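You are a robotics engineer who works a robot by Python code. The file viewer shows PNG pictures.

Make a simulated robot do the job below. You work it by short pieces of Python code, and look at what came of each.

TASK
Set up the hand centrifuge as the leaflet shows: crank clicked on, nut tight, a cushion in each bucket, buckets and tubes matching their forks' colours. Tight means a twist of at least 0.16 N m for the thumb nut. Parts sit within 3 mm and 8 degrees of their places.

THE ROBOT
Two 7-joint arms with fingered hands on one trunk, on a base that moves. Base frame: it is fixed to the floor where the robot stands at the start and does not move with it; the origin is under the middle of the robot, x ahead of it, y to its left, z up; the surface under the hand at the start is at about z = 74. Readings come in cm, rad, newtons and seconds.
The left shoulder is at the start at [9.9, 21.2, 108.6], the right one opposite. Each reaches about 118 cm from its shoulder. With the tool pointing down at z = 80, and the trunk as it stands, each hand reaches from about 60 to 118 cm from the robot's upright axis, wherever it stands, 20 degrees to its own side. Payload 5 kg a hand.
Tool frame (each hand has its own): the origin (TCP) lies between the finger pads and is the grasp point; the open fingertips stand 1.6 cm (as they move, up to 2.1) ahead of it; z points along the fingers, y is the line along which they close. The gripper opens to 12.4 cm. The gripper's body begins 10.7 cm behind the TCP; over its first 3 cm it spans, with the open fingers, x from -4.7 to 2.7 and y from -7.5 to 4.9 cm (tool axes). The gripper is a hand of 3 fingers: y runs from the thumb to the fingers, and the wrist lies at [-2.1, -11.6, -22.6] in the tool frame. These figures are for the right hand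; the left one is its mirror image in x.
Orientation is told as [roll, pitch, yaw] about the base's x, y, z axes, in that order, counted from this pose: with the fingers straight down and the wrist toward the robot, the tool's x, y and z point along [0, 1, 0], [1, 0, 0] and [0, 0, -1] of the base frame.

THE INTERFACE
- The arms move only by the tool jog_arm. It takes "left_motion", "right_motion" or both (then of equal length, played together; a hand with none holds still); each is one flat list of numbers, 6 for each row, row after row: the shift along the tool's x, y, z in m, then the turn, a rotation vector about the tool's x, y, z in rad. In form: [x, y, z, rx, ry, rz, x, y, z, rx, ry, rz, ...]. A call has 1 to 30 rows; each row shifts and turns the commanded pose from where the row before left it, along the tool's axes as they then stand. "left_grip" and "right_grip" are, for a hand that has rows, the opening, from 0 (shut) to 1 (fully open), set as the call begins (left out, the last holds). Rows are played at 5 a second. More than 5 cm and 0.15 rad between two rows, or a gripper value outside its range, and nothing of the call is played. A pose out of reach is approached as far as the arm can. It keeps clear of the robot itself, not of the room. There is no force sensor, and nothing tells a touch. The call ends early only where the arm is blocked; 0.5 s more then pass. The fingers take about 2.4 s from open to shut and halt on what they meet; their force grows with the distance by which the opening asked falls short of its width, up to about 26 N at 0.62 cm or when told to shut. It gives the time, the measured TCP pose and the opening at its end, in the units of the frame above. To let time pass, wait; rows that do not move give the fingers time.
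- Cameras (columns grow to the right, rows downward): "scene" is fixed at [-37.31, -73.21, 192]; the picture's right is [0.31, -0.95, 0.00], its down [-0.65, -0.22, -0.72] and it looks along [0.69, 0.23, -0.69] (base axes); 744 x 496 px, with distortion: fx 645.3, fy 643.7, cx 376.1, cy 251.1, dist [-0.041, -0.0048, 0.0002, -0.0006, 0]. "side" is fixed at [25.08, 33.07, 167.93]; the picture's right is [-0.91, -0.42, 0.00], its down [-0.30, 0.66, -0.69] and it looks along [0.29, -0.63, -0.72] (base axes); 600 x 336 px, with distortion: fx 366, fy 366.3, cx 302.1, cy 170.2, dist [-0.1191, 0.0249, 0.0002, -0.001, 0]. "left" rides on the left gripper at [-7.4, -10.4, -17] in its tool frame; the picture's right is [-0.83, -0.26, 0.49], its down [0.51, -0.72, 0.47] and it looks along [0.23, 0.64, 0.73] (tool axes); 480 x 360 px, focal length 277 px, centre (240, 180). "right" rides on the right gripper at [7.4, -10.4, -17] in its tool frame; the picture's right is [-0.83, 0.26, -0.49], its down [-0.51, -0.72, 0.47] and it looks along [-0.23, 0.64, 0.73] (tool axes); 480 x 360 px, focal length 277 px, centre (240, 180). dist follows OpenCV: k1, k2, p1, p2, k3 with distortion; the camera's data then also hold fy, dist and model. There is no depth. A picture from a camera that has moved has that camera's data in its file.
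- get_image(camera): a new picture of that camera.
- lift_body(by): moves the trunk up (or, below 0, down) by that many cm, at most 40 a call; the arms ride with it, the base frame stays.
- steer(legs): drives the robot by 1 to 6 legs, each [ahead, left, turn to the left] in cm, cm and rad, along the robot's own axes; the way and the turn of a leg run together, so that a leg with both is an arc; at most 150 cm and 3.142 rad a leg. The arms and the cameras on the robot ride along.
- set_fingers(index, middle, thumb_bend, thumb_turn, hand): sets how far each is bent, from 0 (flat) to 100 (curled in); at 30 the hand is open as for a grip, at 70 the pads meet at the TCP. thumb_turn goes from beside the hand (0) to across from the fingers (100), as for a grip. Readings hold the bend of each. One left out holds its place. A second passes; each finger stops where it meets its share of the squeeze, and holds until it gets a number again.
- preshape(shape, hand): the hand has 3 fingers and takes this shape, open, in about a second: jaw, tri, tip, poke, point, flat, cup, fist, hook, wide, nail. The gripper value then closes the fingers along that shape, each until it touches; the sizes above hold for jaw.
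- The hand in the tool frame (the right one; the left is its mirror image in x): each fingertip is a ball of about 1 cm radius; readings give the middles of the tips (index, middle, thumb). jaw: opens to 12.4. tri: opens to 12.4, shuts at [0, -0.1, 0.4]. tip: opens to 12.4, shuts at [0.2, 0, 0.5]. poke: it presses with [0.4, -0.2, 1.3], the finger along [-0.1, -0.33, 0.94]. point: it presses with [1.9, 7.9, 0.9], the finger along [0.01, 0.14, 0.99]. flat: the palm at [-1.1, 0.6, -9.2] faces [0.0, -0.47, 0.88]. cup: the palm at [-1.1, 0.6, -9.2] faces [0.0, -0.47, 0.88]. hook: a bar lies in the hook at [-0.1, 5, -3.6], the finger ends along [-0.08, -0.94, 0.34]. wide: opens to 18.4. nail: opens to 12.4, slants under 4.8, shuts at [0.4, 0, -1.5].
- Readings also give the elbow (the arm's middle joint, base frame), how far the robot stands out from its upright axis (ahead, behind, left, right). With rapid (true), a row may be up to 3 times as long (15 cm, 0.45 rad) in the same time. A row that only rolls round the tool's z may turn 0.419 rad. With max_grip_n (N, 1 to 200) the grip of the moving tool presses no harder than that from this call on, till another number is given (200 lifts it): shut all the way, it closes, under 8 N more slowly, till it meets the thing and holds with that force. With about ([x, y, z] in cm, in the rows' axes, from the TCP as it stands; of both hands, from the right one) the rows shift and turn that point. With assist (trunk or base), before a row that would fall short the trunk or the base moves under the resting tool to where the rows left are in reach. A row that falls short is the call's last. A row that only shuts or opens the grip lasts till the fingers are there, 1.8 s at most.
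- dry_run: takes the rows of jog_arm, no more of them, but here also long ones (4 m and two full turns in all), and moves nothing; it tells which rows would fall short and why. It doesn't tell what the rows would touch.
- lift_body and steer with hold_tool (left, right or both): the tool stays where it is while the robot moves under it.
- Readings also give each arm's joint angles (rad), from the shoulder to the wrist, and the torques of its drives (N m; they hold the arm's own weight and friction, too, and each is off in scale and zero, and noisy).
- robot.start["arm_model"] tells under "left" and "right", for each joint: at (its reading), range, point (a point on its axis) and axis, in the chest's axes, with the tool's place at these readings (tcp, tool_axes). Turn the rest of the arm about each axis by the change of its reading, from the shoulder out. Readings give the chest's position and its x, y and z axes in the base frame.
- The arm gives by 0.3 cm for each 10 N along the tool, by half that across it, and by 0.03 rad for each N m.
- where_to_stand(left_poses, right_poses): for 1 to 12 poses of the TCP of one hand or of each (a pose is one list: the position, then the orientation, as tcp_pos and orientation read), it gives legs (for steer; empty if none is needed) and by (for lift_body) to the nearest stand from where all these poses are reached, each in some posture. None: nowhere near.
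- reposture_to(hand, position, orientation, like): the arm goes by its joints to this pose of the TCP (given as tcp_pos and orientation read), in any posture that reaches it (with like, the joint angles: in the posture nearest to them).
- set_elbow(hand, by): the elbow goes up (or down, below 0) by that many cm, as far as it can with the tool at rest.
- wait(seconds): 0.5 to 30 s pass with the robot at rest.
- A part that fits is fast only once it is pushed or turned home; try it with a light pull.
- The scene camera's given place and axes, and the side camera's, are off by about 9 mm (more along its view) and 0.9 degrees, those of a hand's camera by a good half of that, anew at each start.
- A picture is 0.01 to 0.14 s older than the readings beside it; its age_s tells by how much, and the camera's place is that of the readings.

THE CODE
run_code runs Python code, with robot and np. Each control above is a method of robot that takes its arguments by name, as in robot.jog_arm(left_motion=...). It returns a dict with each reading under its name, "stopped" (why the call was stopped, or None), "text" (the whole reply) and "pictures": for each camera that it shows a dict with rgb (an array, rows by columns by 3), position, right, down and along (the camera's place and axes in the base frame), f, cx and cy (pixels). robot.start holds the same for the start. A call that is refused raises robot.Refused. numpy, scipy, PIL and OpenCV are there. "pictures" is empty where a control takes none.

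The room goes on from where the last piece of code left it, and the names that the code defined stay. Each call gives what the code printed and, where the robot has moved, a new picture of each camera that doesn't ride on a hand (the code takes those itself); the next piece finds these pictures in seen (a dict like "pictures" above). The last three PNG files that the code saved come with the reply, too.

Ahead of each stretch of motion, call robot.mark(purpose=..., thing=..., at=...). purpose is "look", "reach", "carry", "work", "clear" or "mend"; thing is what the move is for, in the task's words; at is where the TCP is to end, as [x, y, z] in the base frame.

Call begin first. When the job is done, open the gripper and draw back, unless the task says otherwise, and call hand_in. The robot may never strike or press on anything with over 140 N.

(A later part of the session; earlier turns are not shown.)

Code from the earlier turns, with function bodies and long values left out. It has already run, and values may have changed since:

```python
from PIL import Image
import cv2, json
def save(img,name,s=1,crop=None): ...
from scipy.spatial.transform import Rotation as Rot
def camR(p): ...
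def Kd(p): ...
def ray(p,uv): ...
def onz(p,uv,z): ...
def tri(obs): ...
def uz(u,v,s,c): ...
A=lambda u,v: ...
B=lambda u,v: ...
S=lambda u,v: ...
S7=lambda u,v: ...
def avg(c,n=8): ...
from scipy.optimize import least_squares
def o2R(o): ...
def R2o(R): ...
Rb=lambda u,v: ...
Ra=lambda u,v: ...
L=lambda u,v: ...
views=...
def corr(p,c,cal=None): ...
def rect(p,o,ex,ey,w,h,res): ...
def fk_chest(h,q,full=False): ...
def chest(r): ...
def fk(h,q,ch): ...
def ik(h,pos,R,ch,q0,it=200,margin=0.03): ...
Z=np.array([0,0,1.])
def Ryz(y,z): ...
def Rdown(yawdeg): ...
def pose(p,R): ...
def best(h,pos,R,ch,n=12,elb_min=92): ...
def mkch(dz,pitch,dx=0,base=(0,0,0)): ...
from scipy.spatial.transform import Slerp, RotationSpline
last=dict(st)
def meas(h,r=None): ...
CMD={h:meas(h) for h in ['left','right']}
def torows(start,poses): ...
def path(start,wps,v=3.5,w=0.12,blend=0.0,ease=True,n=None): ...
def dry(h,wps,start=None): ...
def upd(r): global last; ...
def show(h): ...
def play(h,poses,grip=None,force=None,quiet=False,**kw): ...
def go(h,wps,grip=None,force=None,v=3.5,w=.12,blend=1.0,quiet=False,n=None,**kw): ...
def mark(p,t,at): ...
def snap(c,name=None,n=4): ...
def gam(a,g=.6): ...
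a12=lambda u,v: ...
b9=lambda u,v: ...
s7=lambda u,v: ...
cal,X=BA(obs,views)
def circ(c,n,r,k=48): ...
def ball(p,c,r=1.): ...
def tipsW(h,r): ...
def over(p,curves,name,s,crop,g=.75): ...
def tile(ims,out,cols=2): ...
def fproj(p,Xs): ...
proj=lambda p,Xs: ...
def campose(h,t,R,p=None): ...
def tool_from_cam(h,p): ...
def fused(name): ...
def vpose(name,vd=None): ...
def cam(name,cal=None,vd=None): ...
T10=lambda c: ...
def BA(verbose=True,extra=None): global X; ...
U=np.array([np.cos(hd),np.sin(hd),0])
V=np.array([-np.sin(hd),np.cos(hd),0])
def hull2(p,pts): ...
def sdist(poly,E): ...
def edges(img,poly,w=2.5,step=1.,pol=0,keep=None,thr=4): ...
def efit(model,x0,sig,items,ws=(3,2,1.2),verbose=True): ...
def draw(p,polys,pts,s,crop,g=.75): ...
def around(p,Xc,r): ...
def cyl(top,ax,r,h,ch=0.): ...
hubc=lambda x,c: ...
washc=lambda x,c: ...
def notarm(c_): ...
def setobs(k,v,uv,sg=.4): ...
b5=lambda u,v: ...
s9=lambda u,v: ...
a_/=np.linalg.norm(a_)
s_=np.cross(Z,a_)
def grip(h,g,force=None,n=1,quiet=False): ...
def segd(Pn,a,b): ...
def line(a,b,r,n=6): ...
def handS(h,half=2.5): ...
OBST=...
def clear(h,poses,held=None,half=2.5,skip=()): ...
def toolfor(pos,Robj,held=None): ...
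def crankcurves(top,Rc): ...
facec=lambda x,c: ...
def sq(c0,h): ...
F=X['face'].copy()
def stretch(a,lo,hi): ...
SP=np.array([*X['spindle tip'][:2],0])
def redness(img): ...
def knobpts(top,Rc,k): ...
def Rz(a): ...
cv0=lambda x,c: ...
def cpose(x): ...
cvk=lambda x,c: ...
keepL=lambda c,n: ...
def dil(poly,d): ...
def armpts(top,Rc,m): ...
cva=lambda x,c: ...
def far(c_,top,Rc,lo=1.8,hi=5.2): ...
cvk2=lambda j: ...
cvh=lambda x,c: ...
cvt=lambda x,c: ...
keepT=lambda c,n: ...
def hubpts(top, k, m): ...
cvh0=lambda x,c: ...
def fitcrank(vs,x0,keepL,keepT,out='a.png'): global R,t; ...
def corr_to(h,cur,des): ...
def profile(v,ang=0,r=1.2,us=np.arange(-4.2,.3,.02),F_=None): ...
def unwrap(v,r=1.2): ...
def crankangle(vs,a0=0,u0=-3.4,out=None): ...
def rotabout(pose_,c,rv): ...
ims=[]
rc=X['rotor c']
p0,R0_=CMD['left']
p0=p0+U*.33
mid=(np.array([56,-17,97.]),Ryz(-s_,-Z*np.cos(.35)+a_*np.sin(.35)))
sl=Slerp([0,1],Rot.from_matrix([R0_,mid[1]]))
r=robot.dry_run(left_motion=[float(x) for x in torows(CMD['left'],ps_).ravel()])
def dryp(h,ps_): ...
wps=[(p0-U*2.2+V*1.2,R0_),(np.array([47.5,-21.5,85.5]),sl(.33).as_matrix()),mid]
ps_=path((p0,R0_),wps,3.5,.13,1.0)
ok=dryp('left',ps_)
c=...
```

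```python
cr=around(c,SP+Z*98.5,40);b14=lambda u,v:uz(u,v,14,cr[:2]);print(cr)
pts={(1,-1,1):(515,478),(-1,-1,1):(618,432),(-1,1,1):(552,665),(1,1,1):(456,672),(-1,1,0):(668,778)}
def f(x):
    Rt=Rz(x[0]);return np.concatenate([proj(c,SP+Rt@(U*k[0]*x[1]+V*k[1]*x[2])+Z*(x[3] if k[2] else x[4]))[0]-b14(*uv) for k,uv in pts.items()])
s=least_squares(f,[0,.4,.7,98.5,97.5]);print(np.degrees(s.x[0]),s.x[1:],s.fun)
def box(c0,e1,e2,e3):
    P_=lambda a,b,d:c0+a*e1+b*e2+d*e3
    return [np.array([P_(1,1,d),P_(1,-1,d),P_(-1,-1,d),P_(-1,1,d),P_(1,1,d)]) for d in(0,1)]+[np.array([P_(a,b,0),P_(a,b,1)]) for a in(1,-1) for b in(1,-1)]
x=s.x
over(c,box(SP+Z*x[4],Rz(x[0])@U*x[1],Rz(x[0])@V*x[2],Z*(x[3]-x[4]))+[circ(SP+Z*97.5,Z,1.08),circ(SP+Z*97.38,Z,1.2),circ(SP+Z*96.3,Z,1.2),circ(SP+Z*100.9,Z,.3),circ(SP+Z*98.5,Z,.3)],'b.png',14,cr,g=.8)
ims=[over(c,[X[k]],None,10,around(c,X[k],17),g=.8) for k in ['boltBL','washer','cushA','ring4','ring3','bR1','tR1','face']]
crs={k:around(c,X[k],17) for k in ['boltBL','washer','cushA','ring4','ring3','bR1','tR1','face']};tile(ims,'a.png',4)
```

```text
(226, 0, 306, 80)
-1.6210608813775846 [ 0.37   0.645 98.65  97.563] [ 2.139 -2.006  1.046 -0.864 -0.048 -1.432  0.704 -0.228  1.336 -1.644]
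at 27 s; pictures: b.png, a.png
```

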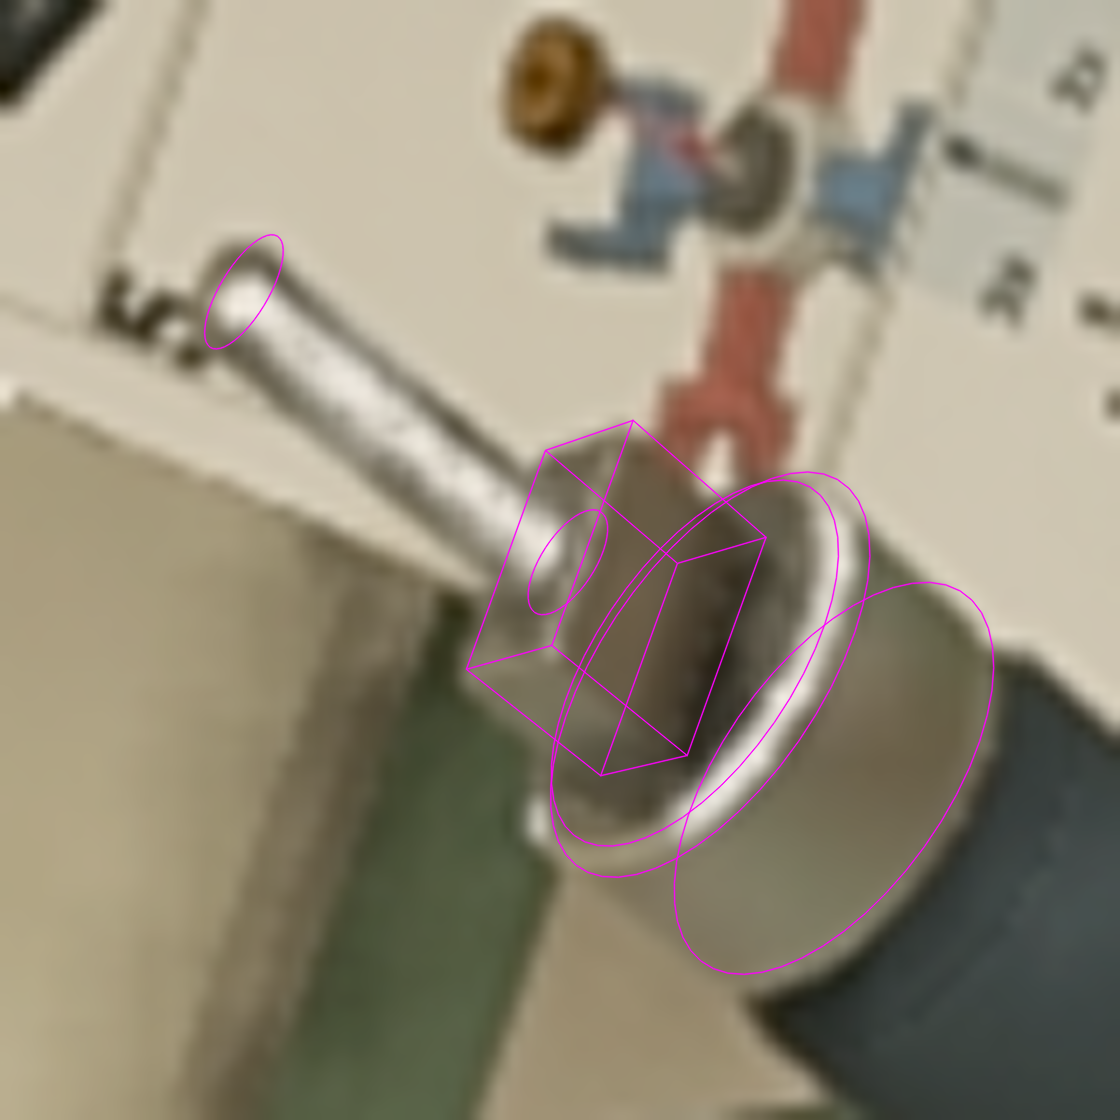

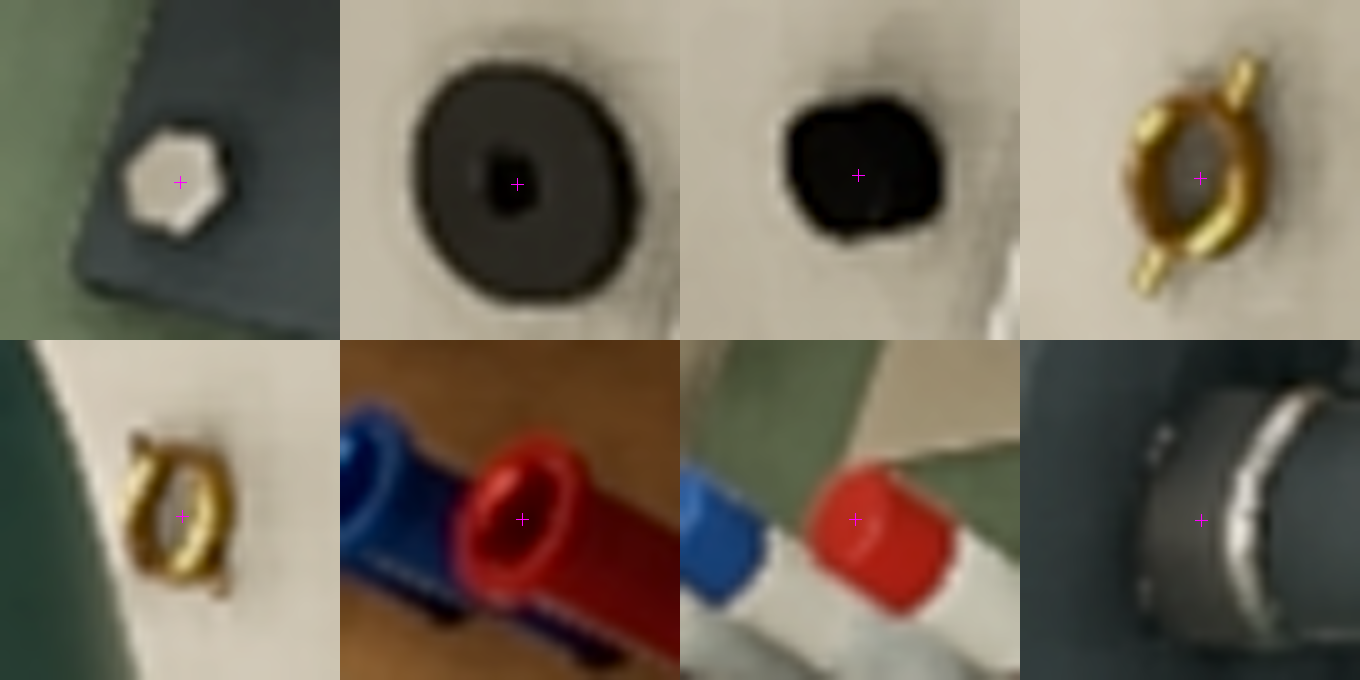

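```python
for k,uv in dict(boltBL=(173,181),washer=(173,183),cushA=(182,168),ring4=(176,175),ring3=(180,175),bR1=(176,178),tR1=(170,175)).items(): setobs(k,'L11',uz(*uv,10,crs[k][:2]))
setobs('spindle tip','L11',b14(228,283));setobs('collar','L11',b14(683,675),.6)
def ex_(Xd): return [(Xd['face']-Xd['spindle tip'])@V/.02]
s=BA(verbose=['face','washer','spindle tip','collar','rotor c','nut','ring4'],extra=ex_)
SP=np.array([*X['spindle tip'][:2],0]);rc=X['rotor c']
Rr=Rdown(-23.4)
hov=(np.array([rc[0],rc[1],82.5]),Rr)
ps_=path(CMD['left'],[(hov[0]+np.array([-4,-1,4]),Rr),hov],3.8,.12,1.5);print(len(ps_),clear('left',ps_,half=3.5))
if dryp('left',ps_):
    mark('reach','rotor',[rc[0],rc[1],76])
    play('left',ps_,grip=.56)
    p=snap('left','L12',n=8);c=cam('L12');over(c,[circ(rc,Z,2.42)],'a.png',3,(0,0,480,360),g=.8)
```

```text
scene [0.761 0.091 1.131] [-0.408  0.453  0.475] sd [0.336 0.284 0.258] [0.105 0.123 0.1  ]
side [-0.424  0.532 -1.182] [-0.27   0.347  0.107] sd [0.29  0.315 0.174] [0.156 0.145 0.084]
left [-0.234  0.077  0.847] [ 0.347 -0.01   0.406] sd [0.04  0.045 0.078] [0.087 0.075 0.092]
right [0.117 0.153 0.192] [-0.404  0.354 -0.23 ] sd [0.111 0.089 0.222] [0.166 0.193 0.142]
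spindle tip [ 52.336 -31.676 100.973] sd [0.08 0.07 0.07] [[-0.0, 0.1], [0.1, 0.0], [-0.1, 0.1]]
collar [ 52.342 -31.67   97.47 ] sd [0.08 0.07 0.09] [[0.1, -0.1], [-0.1, 0.3], [0.2, -0.4]]
washer [ 60.635 -13.66   75.163] sd [0.09 0.04 0.11] [[-0.2, -0.2], [0.0, -0.4], [-0.0, 0.1], [-0.1, 0.0], [-0.0, 0.0], [-0.5, -0.0], [-0.0, -0.1]]
ring4 [ 74.883 -19.332  75.001] sd [0.1  0.06 0.11] [[0.1, 0.3], [-0.2, 0.1], [-0.1, 0.2], [-0.4, -0.3], [0.1, 0.1]]
rotor c [ 87.677 -10.166  75.699] sd [0.14 0.08 0.19] [[-0.0, -0.1], [0.0, -0.1], [0.2, 0.2]]
nut [78.617  1.675 75.776] sd [0.17 0.1  0.21] [[-0.0, -0.0], [-0.0, 0.0]]
face [ 50.568 -30.905  82.519] sd [0.06 0.07 0.07] [[0.0, -0.0], [0.1, -0.0]]
tips [[0.1, 0.1], [-0.3, -0.2], [-0.6, 0.1], [0.4, -0.4], [0.9, -0.6], [0.1, 0.4], [0.4, 0.1], [0.2, -0.3], [0.5, 0.0], [0.3, 0.4], [0.7, 0.7]]
cost 70.81139044247072 dof 187
11 [((6.6, 10), ('hand', 'table')), ((7.9, 0), ('hand', 'column')), ((8.7, 0), ('hand', 'stud')), ((13.8, 0), ('hand', 'housing')), ((17.0, 0), ('hand', 'shaft')), ((17.5, 0), ('hand', 'hub'))]
left t 29.9 pos [ 88.   -10.22  82.76] err [ 0.323 -0.054  0.26 ] rot err deg [ 0.174  0.112 -0.149] w 6.82 
  tips [[0.04, 4.4, 0.48], [1.29, -0.45, -5.68], [0.06, -4.51, 0.44]] bend [47.0, 93.0, 49.0, 100.0] 
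  q [1.824, 0.283, -1.086, 1.484, 0.784, -1.36, 0.614] elb [54.26, 31.44, 92.59] chest [8.25, 0.05, 109.81] 
  tau [43.07, -5.29, 24.32, 5.42, -0.2, 0.93, 0.12]
at 30 s; pictures: scene, side, a.png
```

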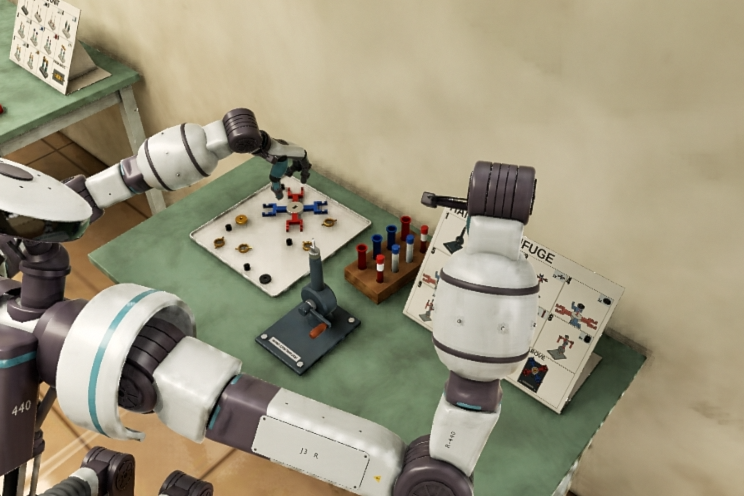

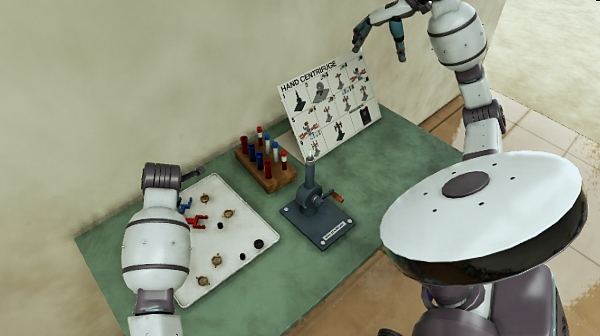

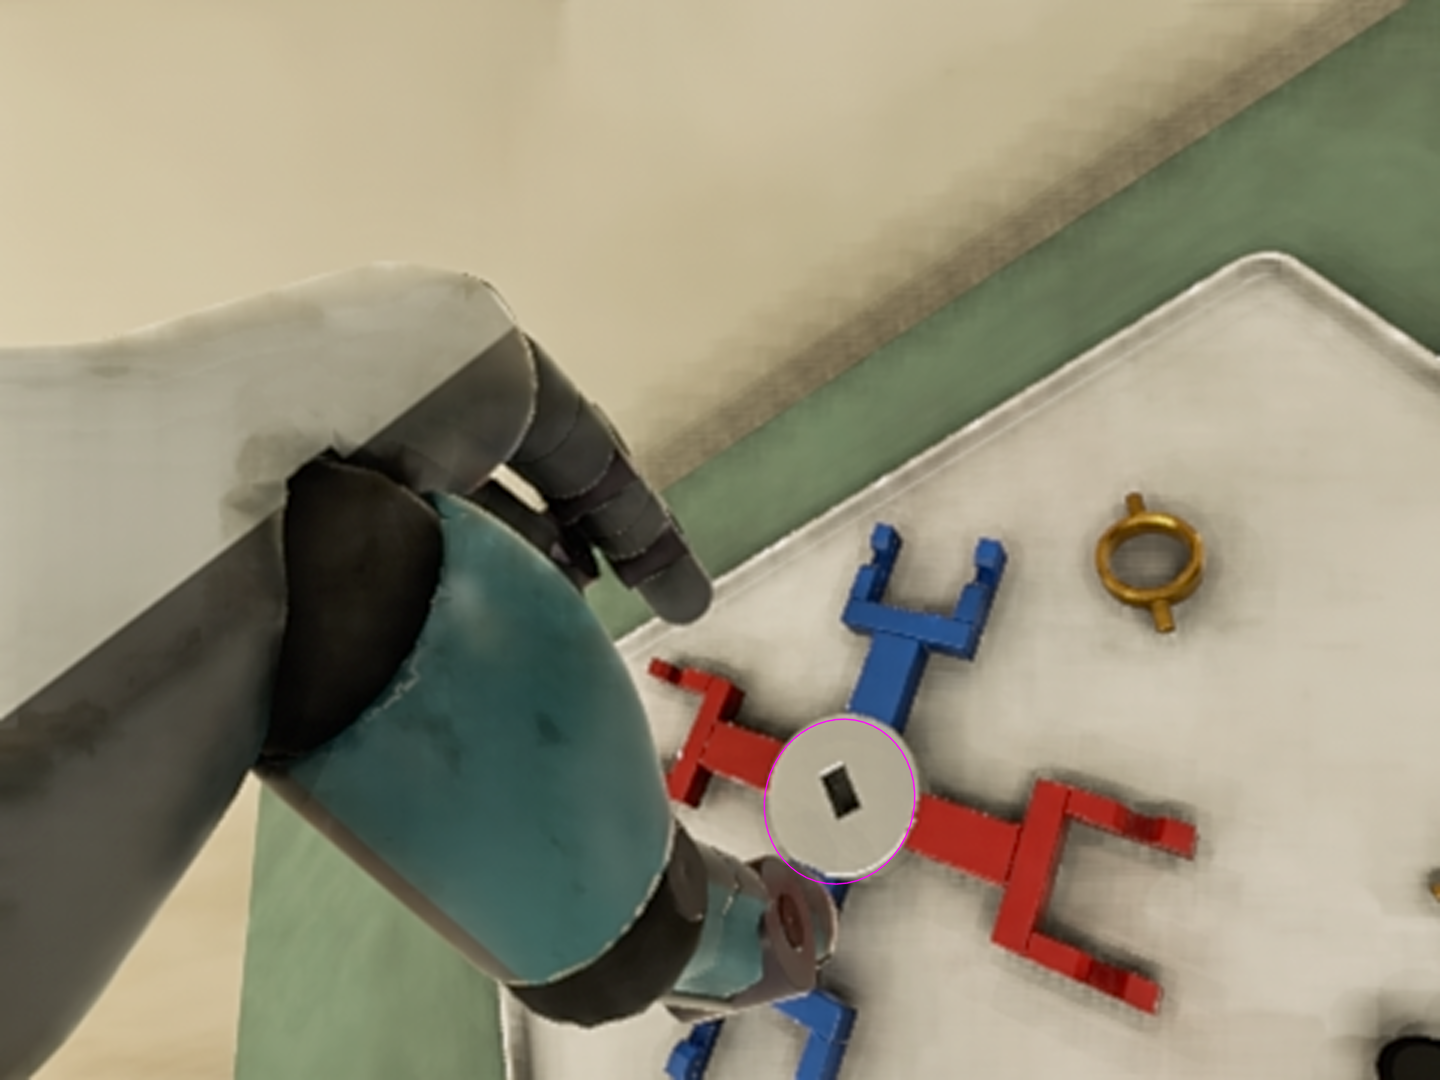

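```python
print(tool_from_cam('left',views['L12'][1])[0],meas('left')[0],CMD['left'][0])
p=snap('left','L12',n=12);print(tool_from_cam('left',views['L12'][1])[0]);c=cam('L12')
over(c,[],'a.png',8,(245,225,410,345),g=1.);over(c,[],'b.png',9,(270,155,415,255),g=.8)
```

```text
[ 87.862 -10.041  82.665] [ 88.   -10.22  82.76] [ 87.677 -10.166  82.5  ]
[ 87.862 -10.041  82.665]
at 30 s; pictures: a.png, b.png
```

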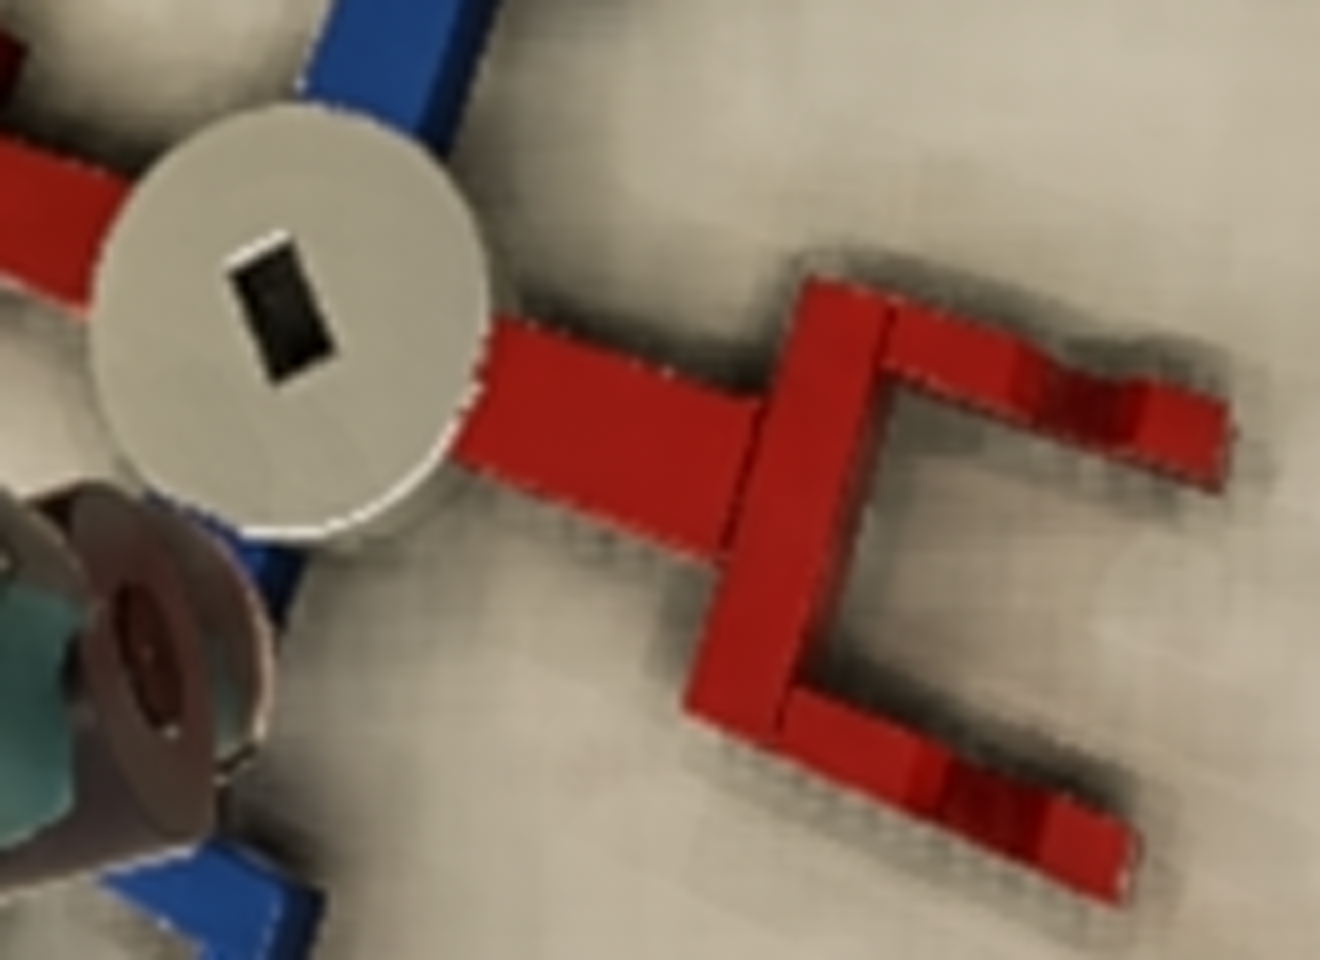

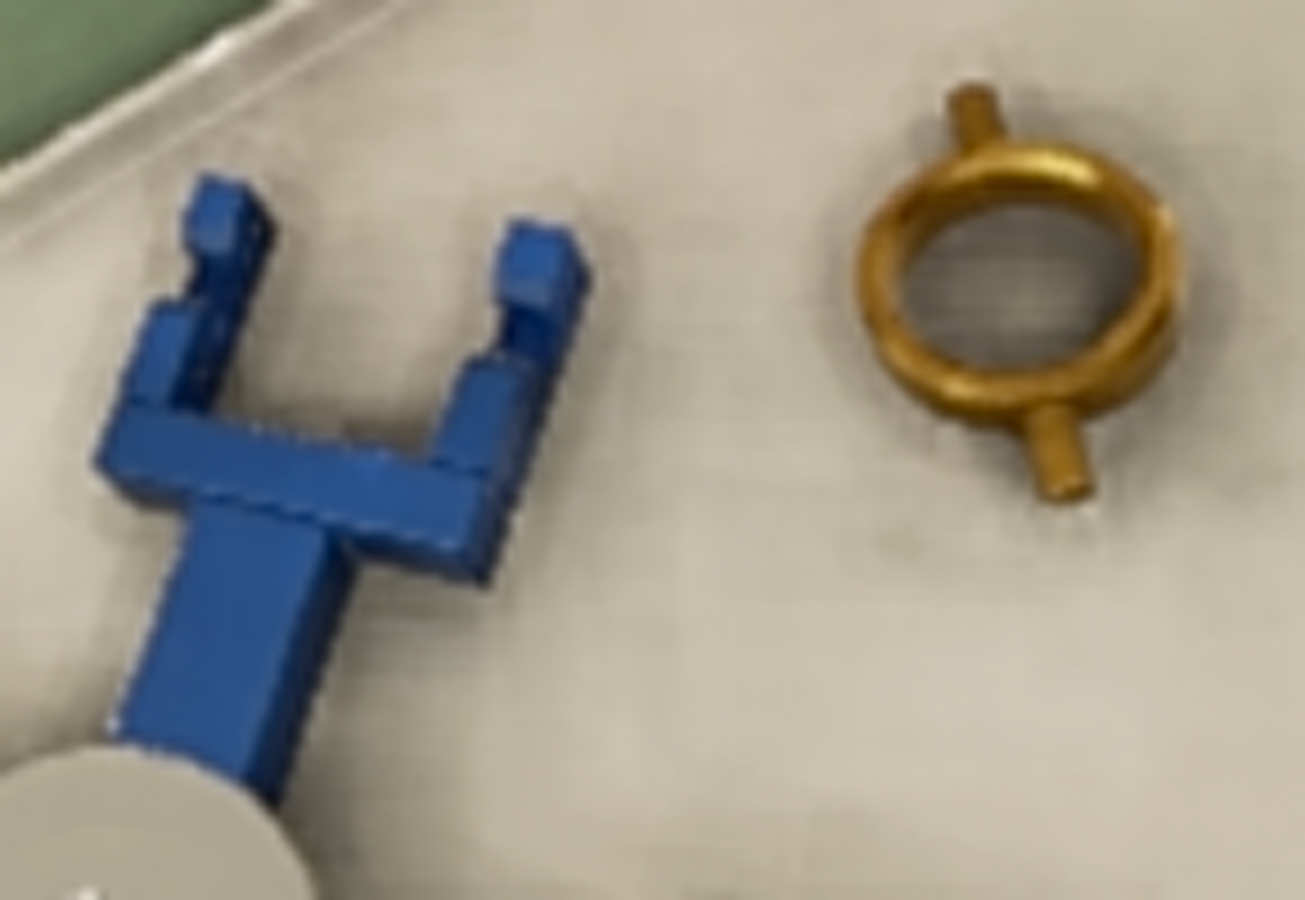

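```python
a8=lambda u,v:uz(u,v,8,(245,225));b9=lambda u,v:uz(u,v,9,(270,155))
setobs('rotor c','L12',a8(282,309),.3);setobs('ring3','L12',b9(1018,287),.4)
s=BA(verbose=['washer','spindle tip','rotor c','ring3'],extra=ex_);c=cam('L12');rc=X['rotor c'];SP=np.array([*X['spindle tip'][:2],0])
# rotor frame: x along a red arm, z up, origin hub top centre.  m: r1,r2,r3,wo,wi,ztop,thick,n0,n1,n2
def rp(x,arm,r,w,z): return x[:3]+Rz(x[3]+arm*np.pi/2)@np.array([r,w,z])
def fr(x):
    r1,r2,r3,wo,wi,zt,tk,n0,n1,n2=x[4:]
    L_=[(2,r1,wo,zt,a8(810,277)),(2,r1,-wo,zt,a8(683,708)),(2,r3,wo,zt,a8(1228,402)),(2,r3,-wo,zt,a8(1117,905)),(2,r3,wi,zt,a8(1217,490)),(2,r3,-wi,zt,a8(1133,825)),
        (2,r2,wi,zt,a8(880,368)),(2,r2,-wi,zt,a8(795,685)),(2,n0,wo,zt,a8(1020,345)),(2,n0,-wo,zt,a8(905,785)),(2,n2,wo,zt,a8(1148,382)),(2,n2,-wo,zt,a8(1032,865)),
        (3,r1,wo,zt,b9(95,467)),(3,r1,-wo,zt,b9(457,553)),(3,r1,-wo,zt-tk,b9(492,583)),(3,r3,wo,zt,b9(202,175)),(3,r3,-wo,zt,b9(562,224)),(3,r3,-wo,zt-tk,b9(592,275))]
    return np.concatenate([proj(c,rp(x,*l[:4]))[0]-l[4] for l in L_]+[(x[:3]-rc)*30,[n1]])
s=least_squares(fr,[*rc,np.radians(21.6),4.85,5.5,9.1,2.2,1.65,-.1,1,7.3,0,8.4]);print(s.x,np.degrees(s.x[3]),np.abs(s.fun).max())
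xr=s.x
sl_=[onz(c,a8(*uv),rc[2])-rc for uv in [(226,268),(290,231),(336,352),(276,386)]];print(np.array(sl_)@Rz(xr[3]-np.pi/4))
def rotorcurves(top,Rr_,m=None):
    r1,r2,r3,wo,wi,zt,tk,n0,n1,n2=m if m is not None else RM
    out=[circ(top,Rr_[:,2],2.45)]
    for a in range(4):
        Ra=Rr_@Rz(a*np.pi/2)
        pl=[(2.3,.8),(r1,.8),(r1,wo),(r3,wo),(r3,wi),(r2,wi),(r2,-wi),(r3,-wi),(r3,-wo),(r1,-wo),(r1,-.8),(2.3,-.8)]
        out.append(np.array([top+Ra@[x,y,zt] for x,y in pl]))
    Ra=Rr_@Rz(-np.pi/4);out.append(np.array([top+Ra@[x*.7,y*.42,0] for x,y in [(1,1),(1,-1),(-1,-1),(-1,1),(1,1)]]))
    return out
RM=xr[4:]
cvs=rotorcurves(xr[:3],Rz(xr[3]))
tile([over(c,cvs+[circ(rc-Z*1.2,Z,2.45)],None,4,(205,160,415,360),g=.8),over(cam('left0'),cvs,None,8,(255,215,365,325),g=.8),over(cam('side1'),cvs+[circ(rc-Z*1.2,Z,2.45)],None,11,(142,185,215,255)),over(cam('scene0'),cvs+[circ(rc-Z*1.2,Z,2.45)],None,11,(258,175,332,240))],'a.png')
```

```text
scene [0.58  0.066 1.152] [-0.421  0.525  0.523] sd [0.321 0.282 0.25 ] [0.103 0.115 0.097]
side [-0.501  0.518 -1.087] [-0.273  0.391  0.154] sd [0.288 0.314 0.166] [0.155 0.143 0.08 ]
left [-0.262  0.106  0.853] [0.412 0.042 0.451] sd [0.039 0.042 0.077] [0.081 0.073 0.089]
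right [0.113 0.128 0.182] [-0.46   0.36  -0.205] sd [0.11  0.089 0.222] [0.165 0.189 0.142]
spindle tip [ 52.335 -31.672 100.977] sd [0.08 0.07 0.07] [[-0.0, 0.1], [0.1, 0.0], [-0.1, 0.1]]
washer [ 60.641 -13.663  75.186] sd [0.08 0.04 0.11] [[-0.3, -0.3], [-0.0, -0.3], [-0.0, 0.1], [-0.1, 0.0], [-0.0, -0.0], [-0.4, -0.0], [-0.0, -0.0]]
ring3 [ 85.253 -21.337  75.033] sd [0.09 0.06 0.1 ] [[-0.1, 0.2], [0.1, 0.3], [-0.1, -0.2], [0.4, -0.1], [-0.1, -0.2], [-0.2, -0.0]]
rotor c [ 87.694 -10.322  75.729] sd [0.11 0.05 0.19] [[0.3, -0.1], [0.3, -0.4], [0.3, -0.1], [-0.1, 0.2]]
tips [[0.2, 0.1], [-0.3, -0.2], [-0.6, 0.1], [0.4, -0.4], [0.8, -0.6], [-0.0, 0.4], [0.2, 0.2], [0.2, -0.4], [0.4, -0.1], [0.4, 0.3], [0.8, 0.6]]
cost 78.61187912482164 dof 191
[ 87.694 -10.321  75.729   0.379   5.265   6.136   9.02    2.131   1.494  -0.073   1.107   7.233   0.      8.349] 21.714903135830294 2.225211600502462
[[ 0.747  0.423  0.   ]
 [ 0.777 -0.447  0.   ]
 [-0.701 -0.403  0.   ]
 [-0.731  0.379  0.   ]]
at 30 s; pictures: a.png
```

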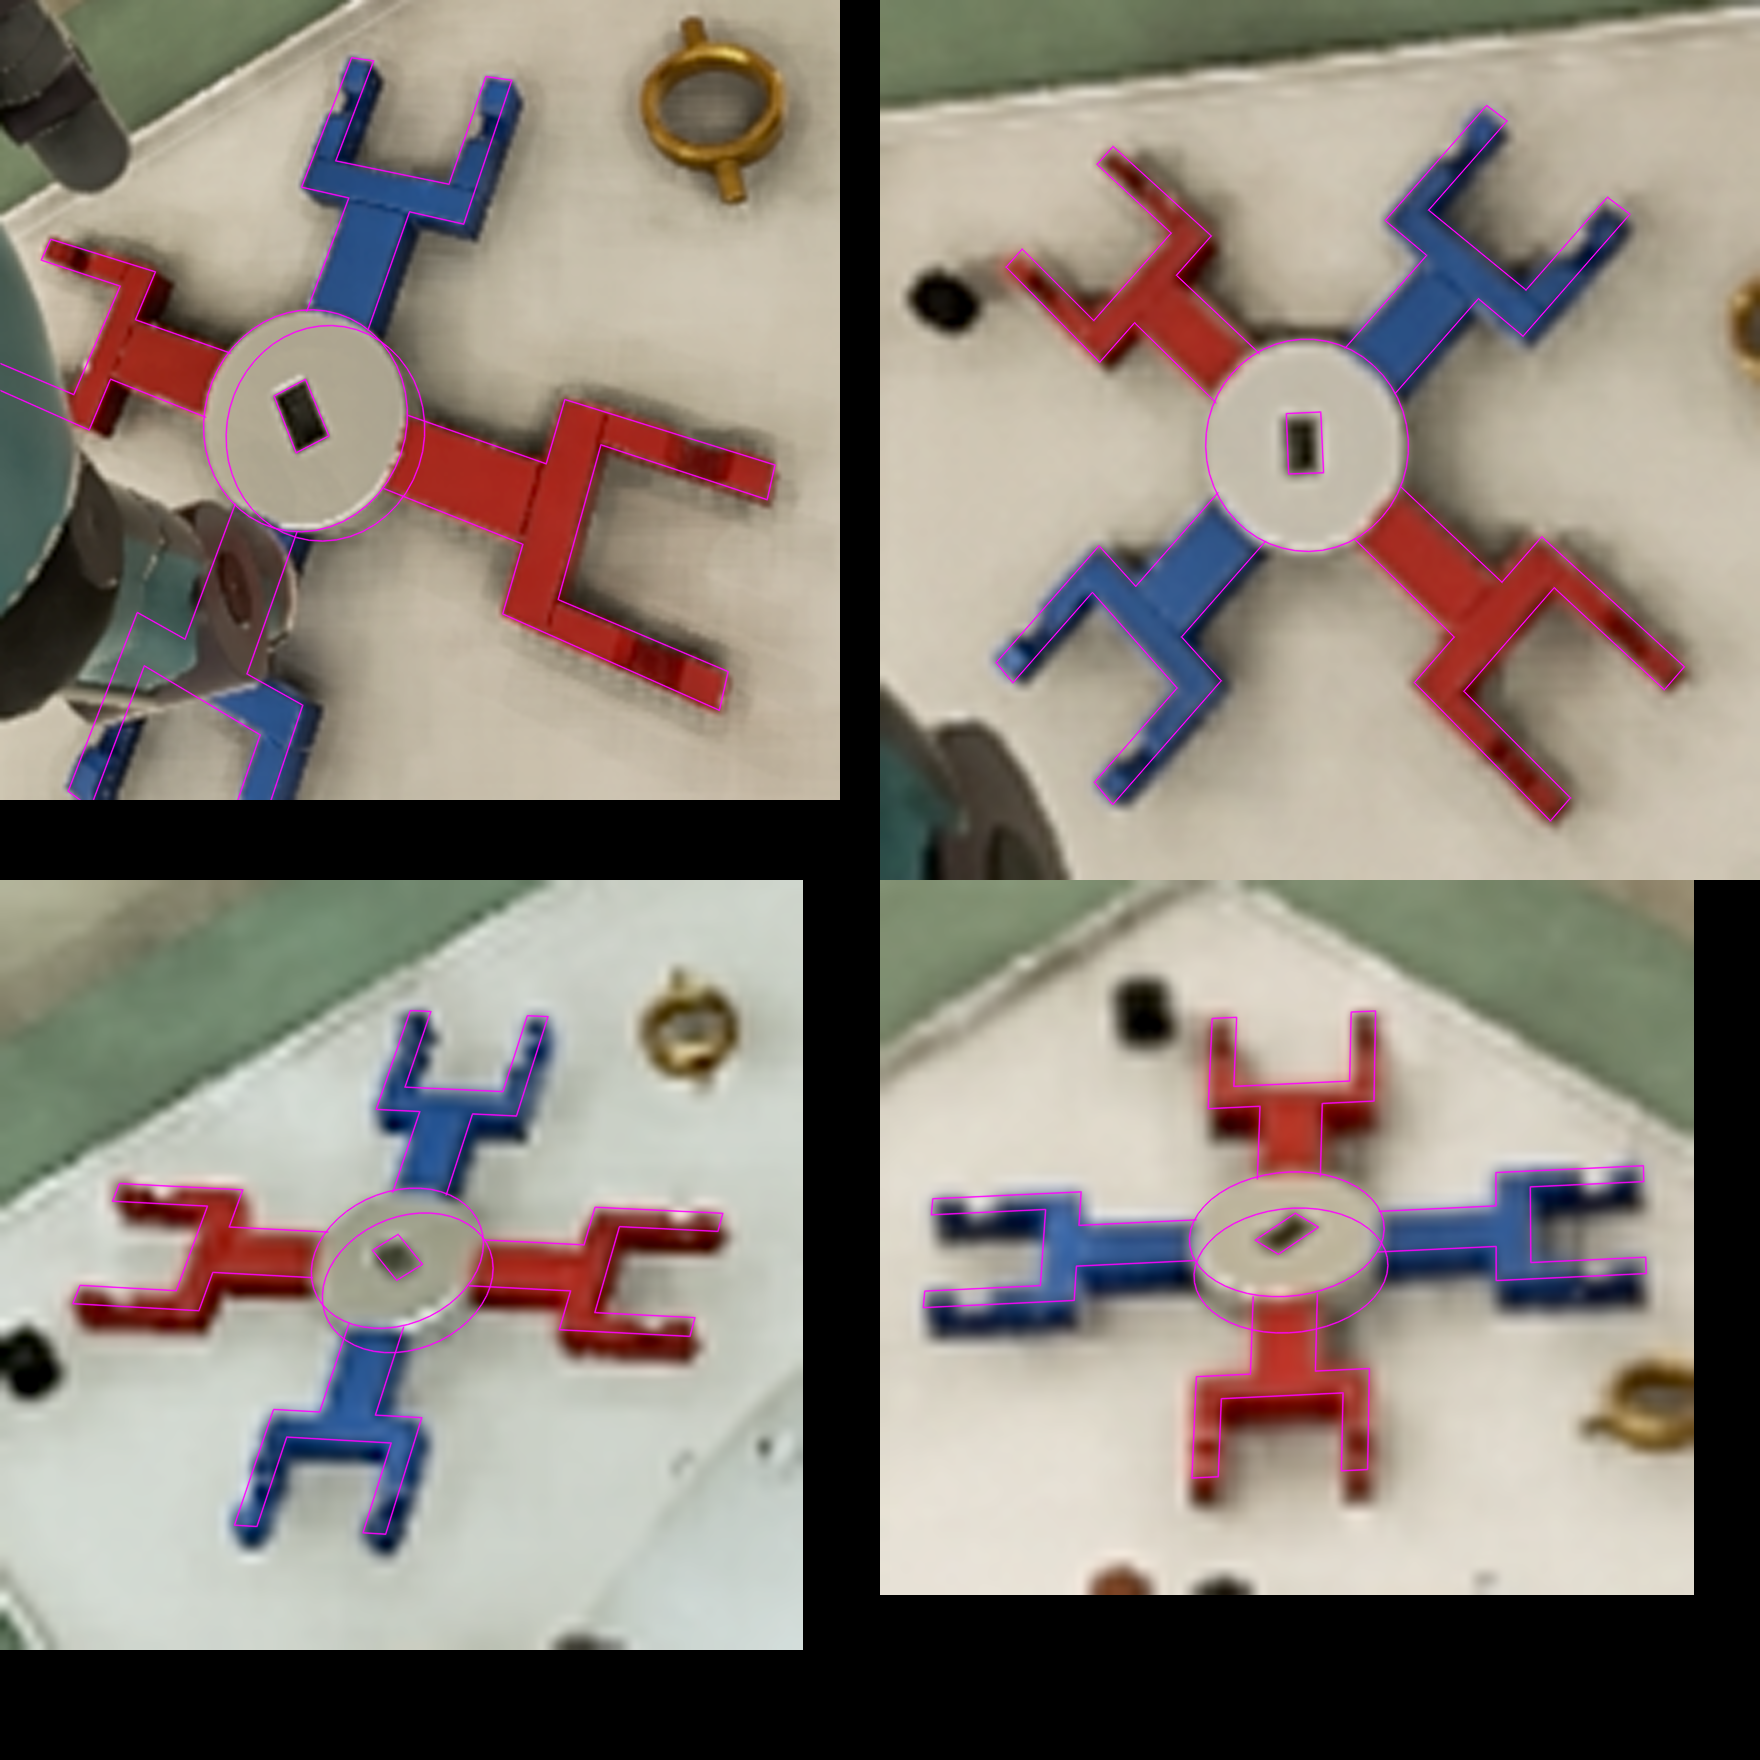

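```python
rc=xr[:3].copy();ryaw=xr[3]
Rr=Rdown(np.degrees(ryaw)-45)
tg=np.array([rc[0]-.12,rc[1],75.85])
r=go('left',[(tg,Rr)],v=1.7)
p=snap('left','L13',n=6);c=cam('L13');t,R=vpose('L13');print('fused',t,'cam',tool_from_cam('left',p)[0])
def rotorfit(v,top0,R0r,sig=[.3,.3,.3,.05,.05,.05],mask=None,ws=(3,2,1.2),verbose=True):
    c=cam(v);pz=lambda x:(top0+x[:3],Rot.from_rotvec(x[3:]).as_matrix()@R0r)
    nadir=lambda pt:proj(c,pt-Z*.5)[0]-proj(c,pt)[0]
    its=[]
    cv0_=rotorcurves(top0,R0r)
    for j in range(1,6):
        def keep(cc,n,j=j):
            d=nadir(cv0_[j].mean(0));d/=np.linalg.norm(d)
            ok=free(cc) if mask is None else mask(cc)
            return ok&(np.abs(n@d)<2) if j==5 else ok&(sgn*(n@d)<.25)
        its.append(dict(cam=c,curve=(lambda x,c,j=j:proj(c,rotorcurves(*pz(x))[j])),keep=keep,thr=15))
    q=proj(c,cv0_[1]);sgn=np.sign(np.sum(q[:-1,0]*q[1:,1]-q[1:,0]*q[:-1,1]))
    x,Es=efit(None,np.zeros(6),sig,its,ws=ws,verbose=verbose)
    return pz(x),Es
HAND=np.array([(0,110),(130,84),(165,90),(182,112),(215,160),(243,205),(246,225),(225,235),(232,262),(270,268),(284,300),(282,332),(225,352),(160,345),(85,262),(20,360),(0,360)],np.float32)
def free(cc): return np.array([cv2.pointPolygonTest(HAND,(float(a),float(b)),False)<0 for a,b in cc])
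(top,Rt),Es=rotorfit('L13',rc,Rz(ryaw),sig=[.3,.3,.02,.002,.002,.03])
print('rotor in tool',R.T@(top-t))
Image.fromarray(draw(c,[proj(c,q) for q in rotorcurves(top,Rt)]+[proj(c,ball(c,t+R@np.array(x),.95)) for x in last['left_fingertips'][::2]],Es,5,(160,115,410,360))).save('a.png')
```

```text
left t 31.2 pos [ 87.51 -10.4   75.96] err [-0.064 -0.079  0.11 ] rot err deg [-0.107 -0.391 -0.206] w 6.8 
  tips [[0.04, 4.4, 0.48], [1.29, -0.45, -5.68], [0.06, -4.51, 0.44]] bend [47.0, 93.0, 49.0, 100.0] 
  q [1.749, 0.288, -1.122, 1.475, 0.719, -1.278, 0.63] elb [52.47, 31.85, 89.59] chest [8.17, 0.05, 109.88] 
  tau [38.72, -7.05, 20.28, 5.2, 0.02, 0.77, 0.07]
fused [ 87.473 -10.343  75.95 ] cam [ 87.436 -10.287  75.941]
fit [-0.099 -0.004 -0.029 -0.006  0.031 -0.004] 
 sd [0.007 0.004 0.011 0.001 0.002 0.001] n [0, 14, 225, 109, 56] med res 0.2308296328395777
rotor in tool [0.065 0.103 0.251]
at 31 s; pictures: scene, side, a.png
```

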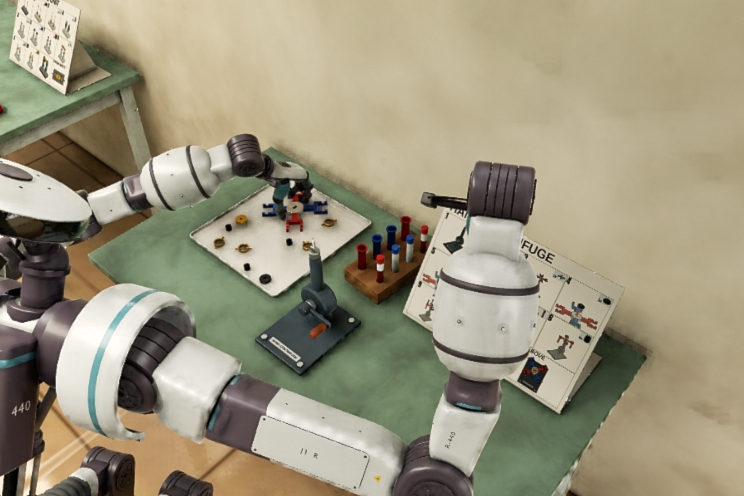

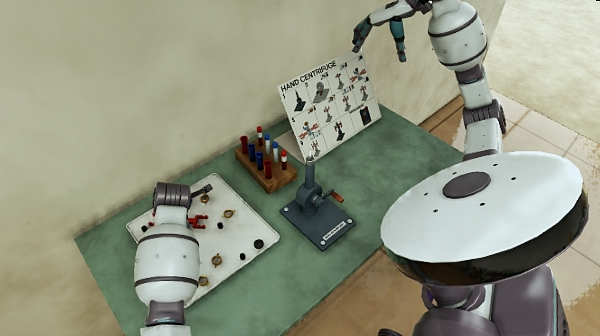

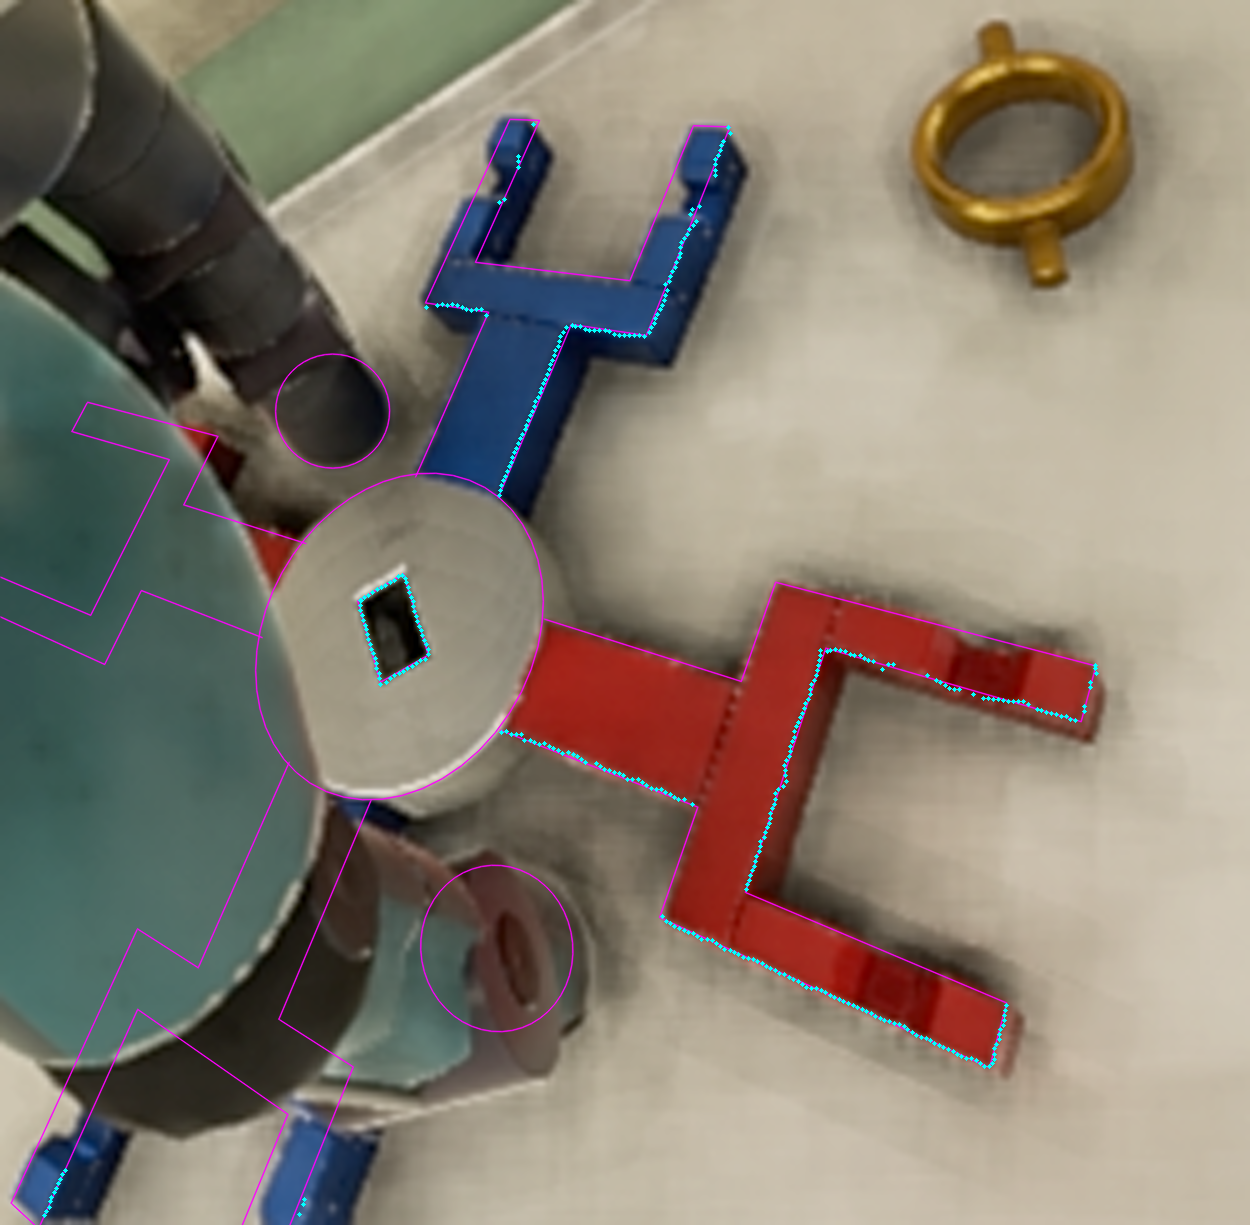

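```python
tg2=tg+U*.12-V*.0-Z*.17
r=play('left',[(tg2,Rr)]*1+[(tg2,Rr)]*6,grip=0,force=16)
p=snap('left','L14',n=6);c=cam('L14');t,R=vpose('L14');print('fused',t,'cam',tool_from_cam('left',p)[0])
Image.fromarray(draw(c,[proj(c,q) for q in rotorcurves(top,Rt)]+[proj(c,ball(c,t+R@np.array(x),.95)) for x in last['left_fingertips'][::2]],[],5,(160,115,410,360))).save('a.png')
```

```text
left t 33.1 pos [ 87.66 -10.46  76.04] err [-0.024 -0.091  0.36 ] rot err deg [-0.256 -0.451  0.137] w 4.07 
  tips [[0.06, 3.07, 0.56], [1.29, -0.45, -5.68], [0.0, -3.54, 0.44]] bend [55.0, 93.0, 56.0, 100.0] 
  q [1.749, 0.286, -1.121, 1.47, 0.716, -1.274, 0.635] elb [52.81, 31.92, 89.81] chest [8.16, 0.04, 109.88] 
  tau [34.21, -6.05, 19.36, 2.72, -0.04, 0.26, 0.08]
fused [ 87.71  -10.416  76.051] cam [ 87.76  -10.373  76.062]
at 33 s; pictures: scene, side, a.png
```

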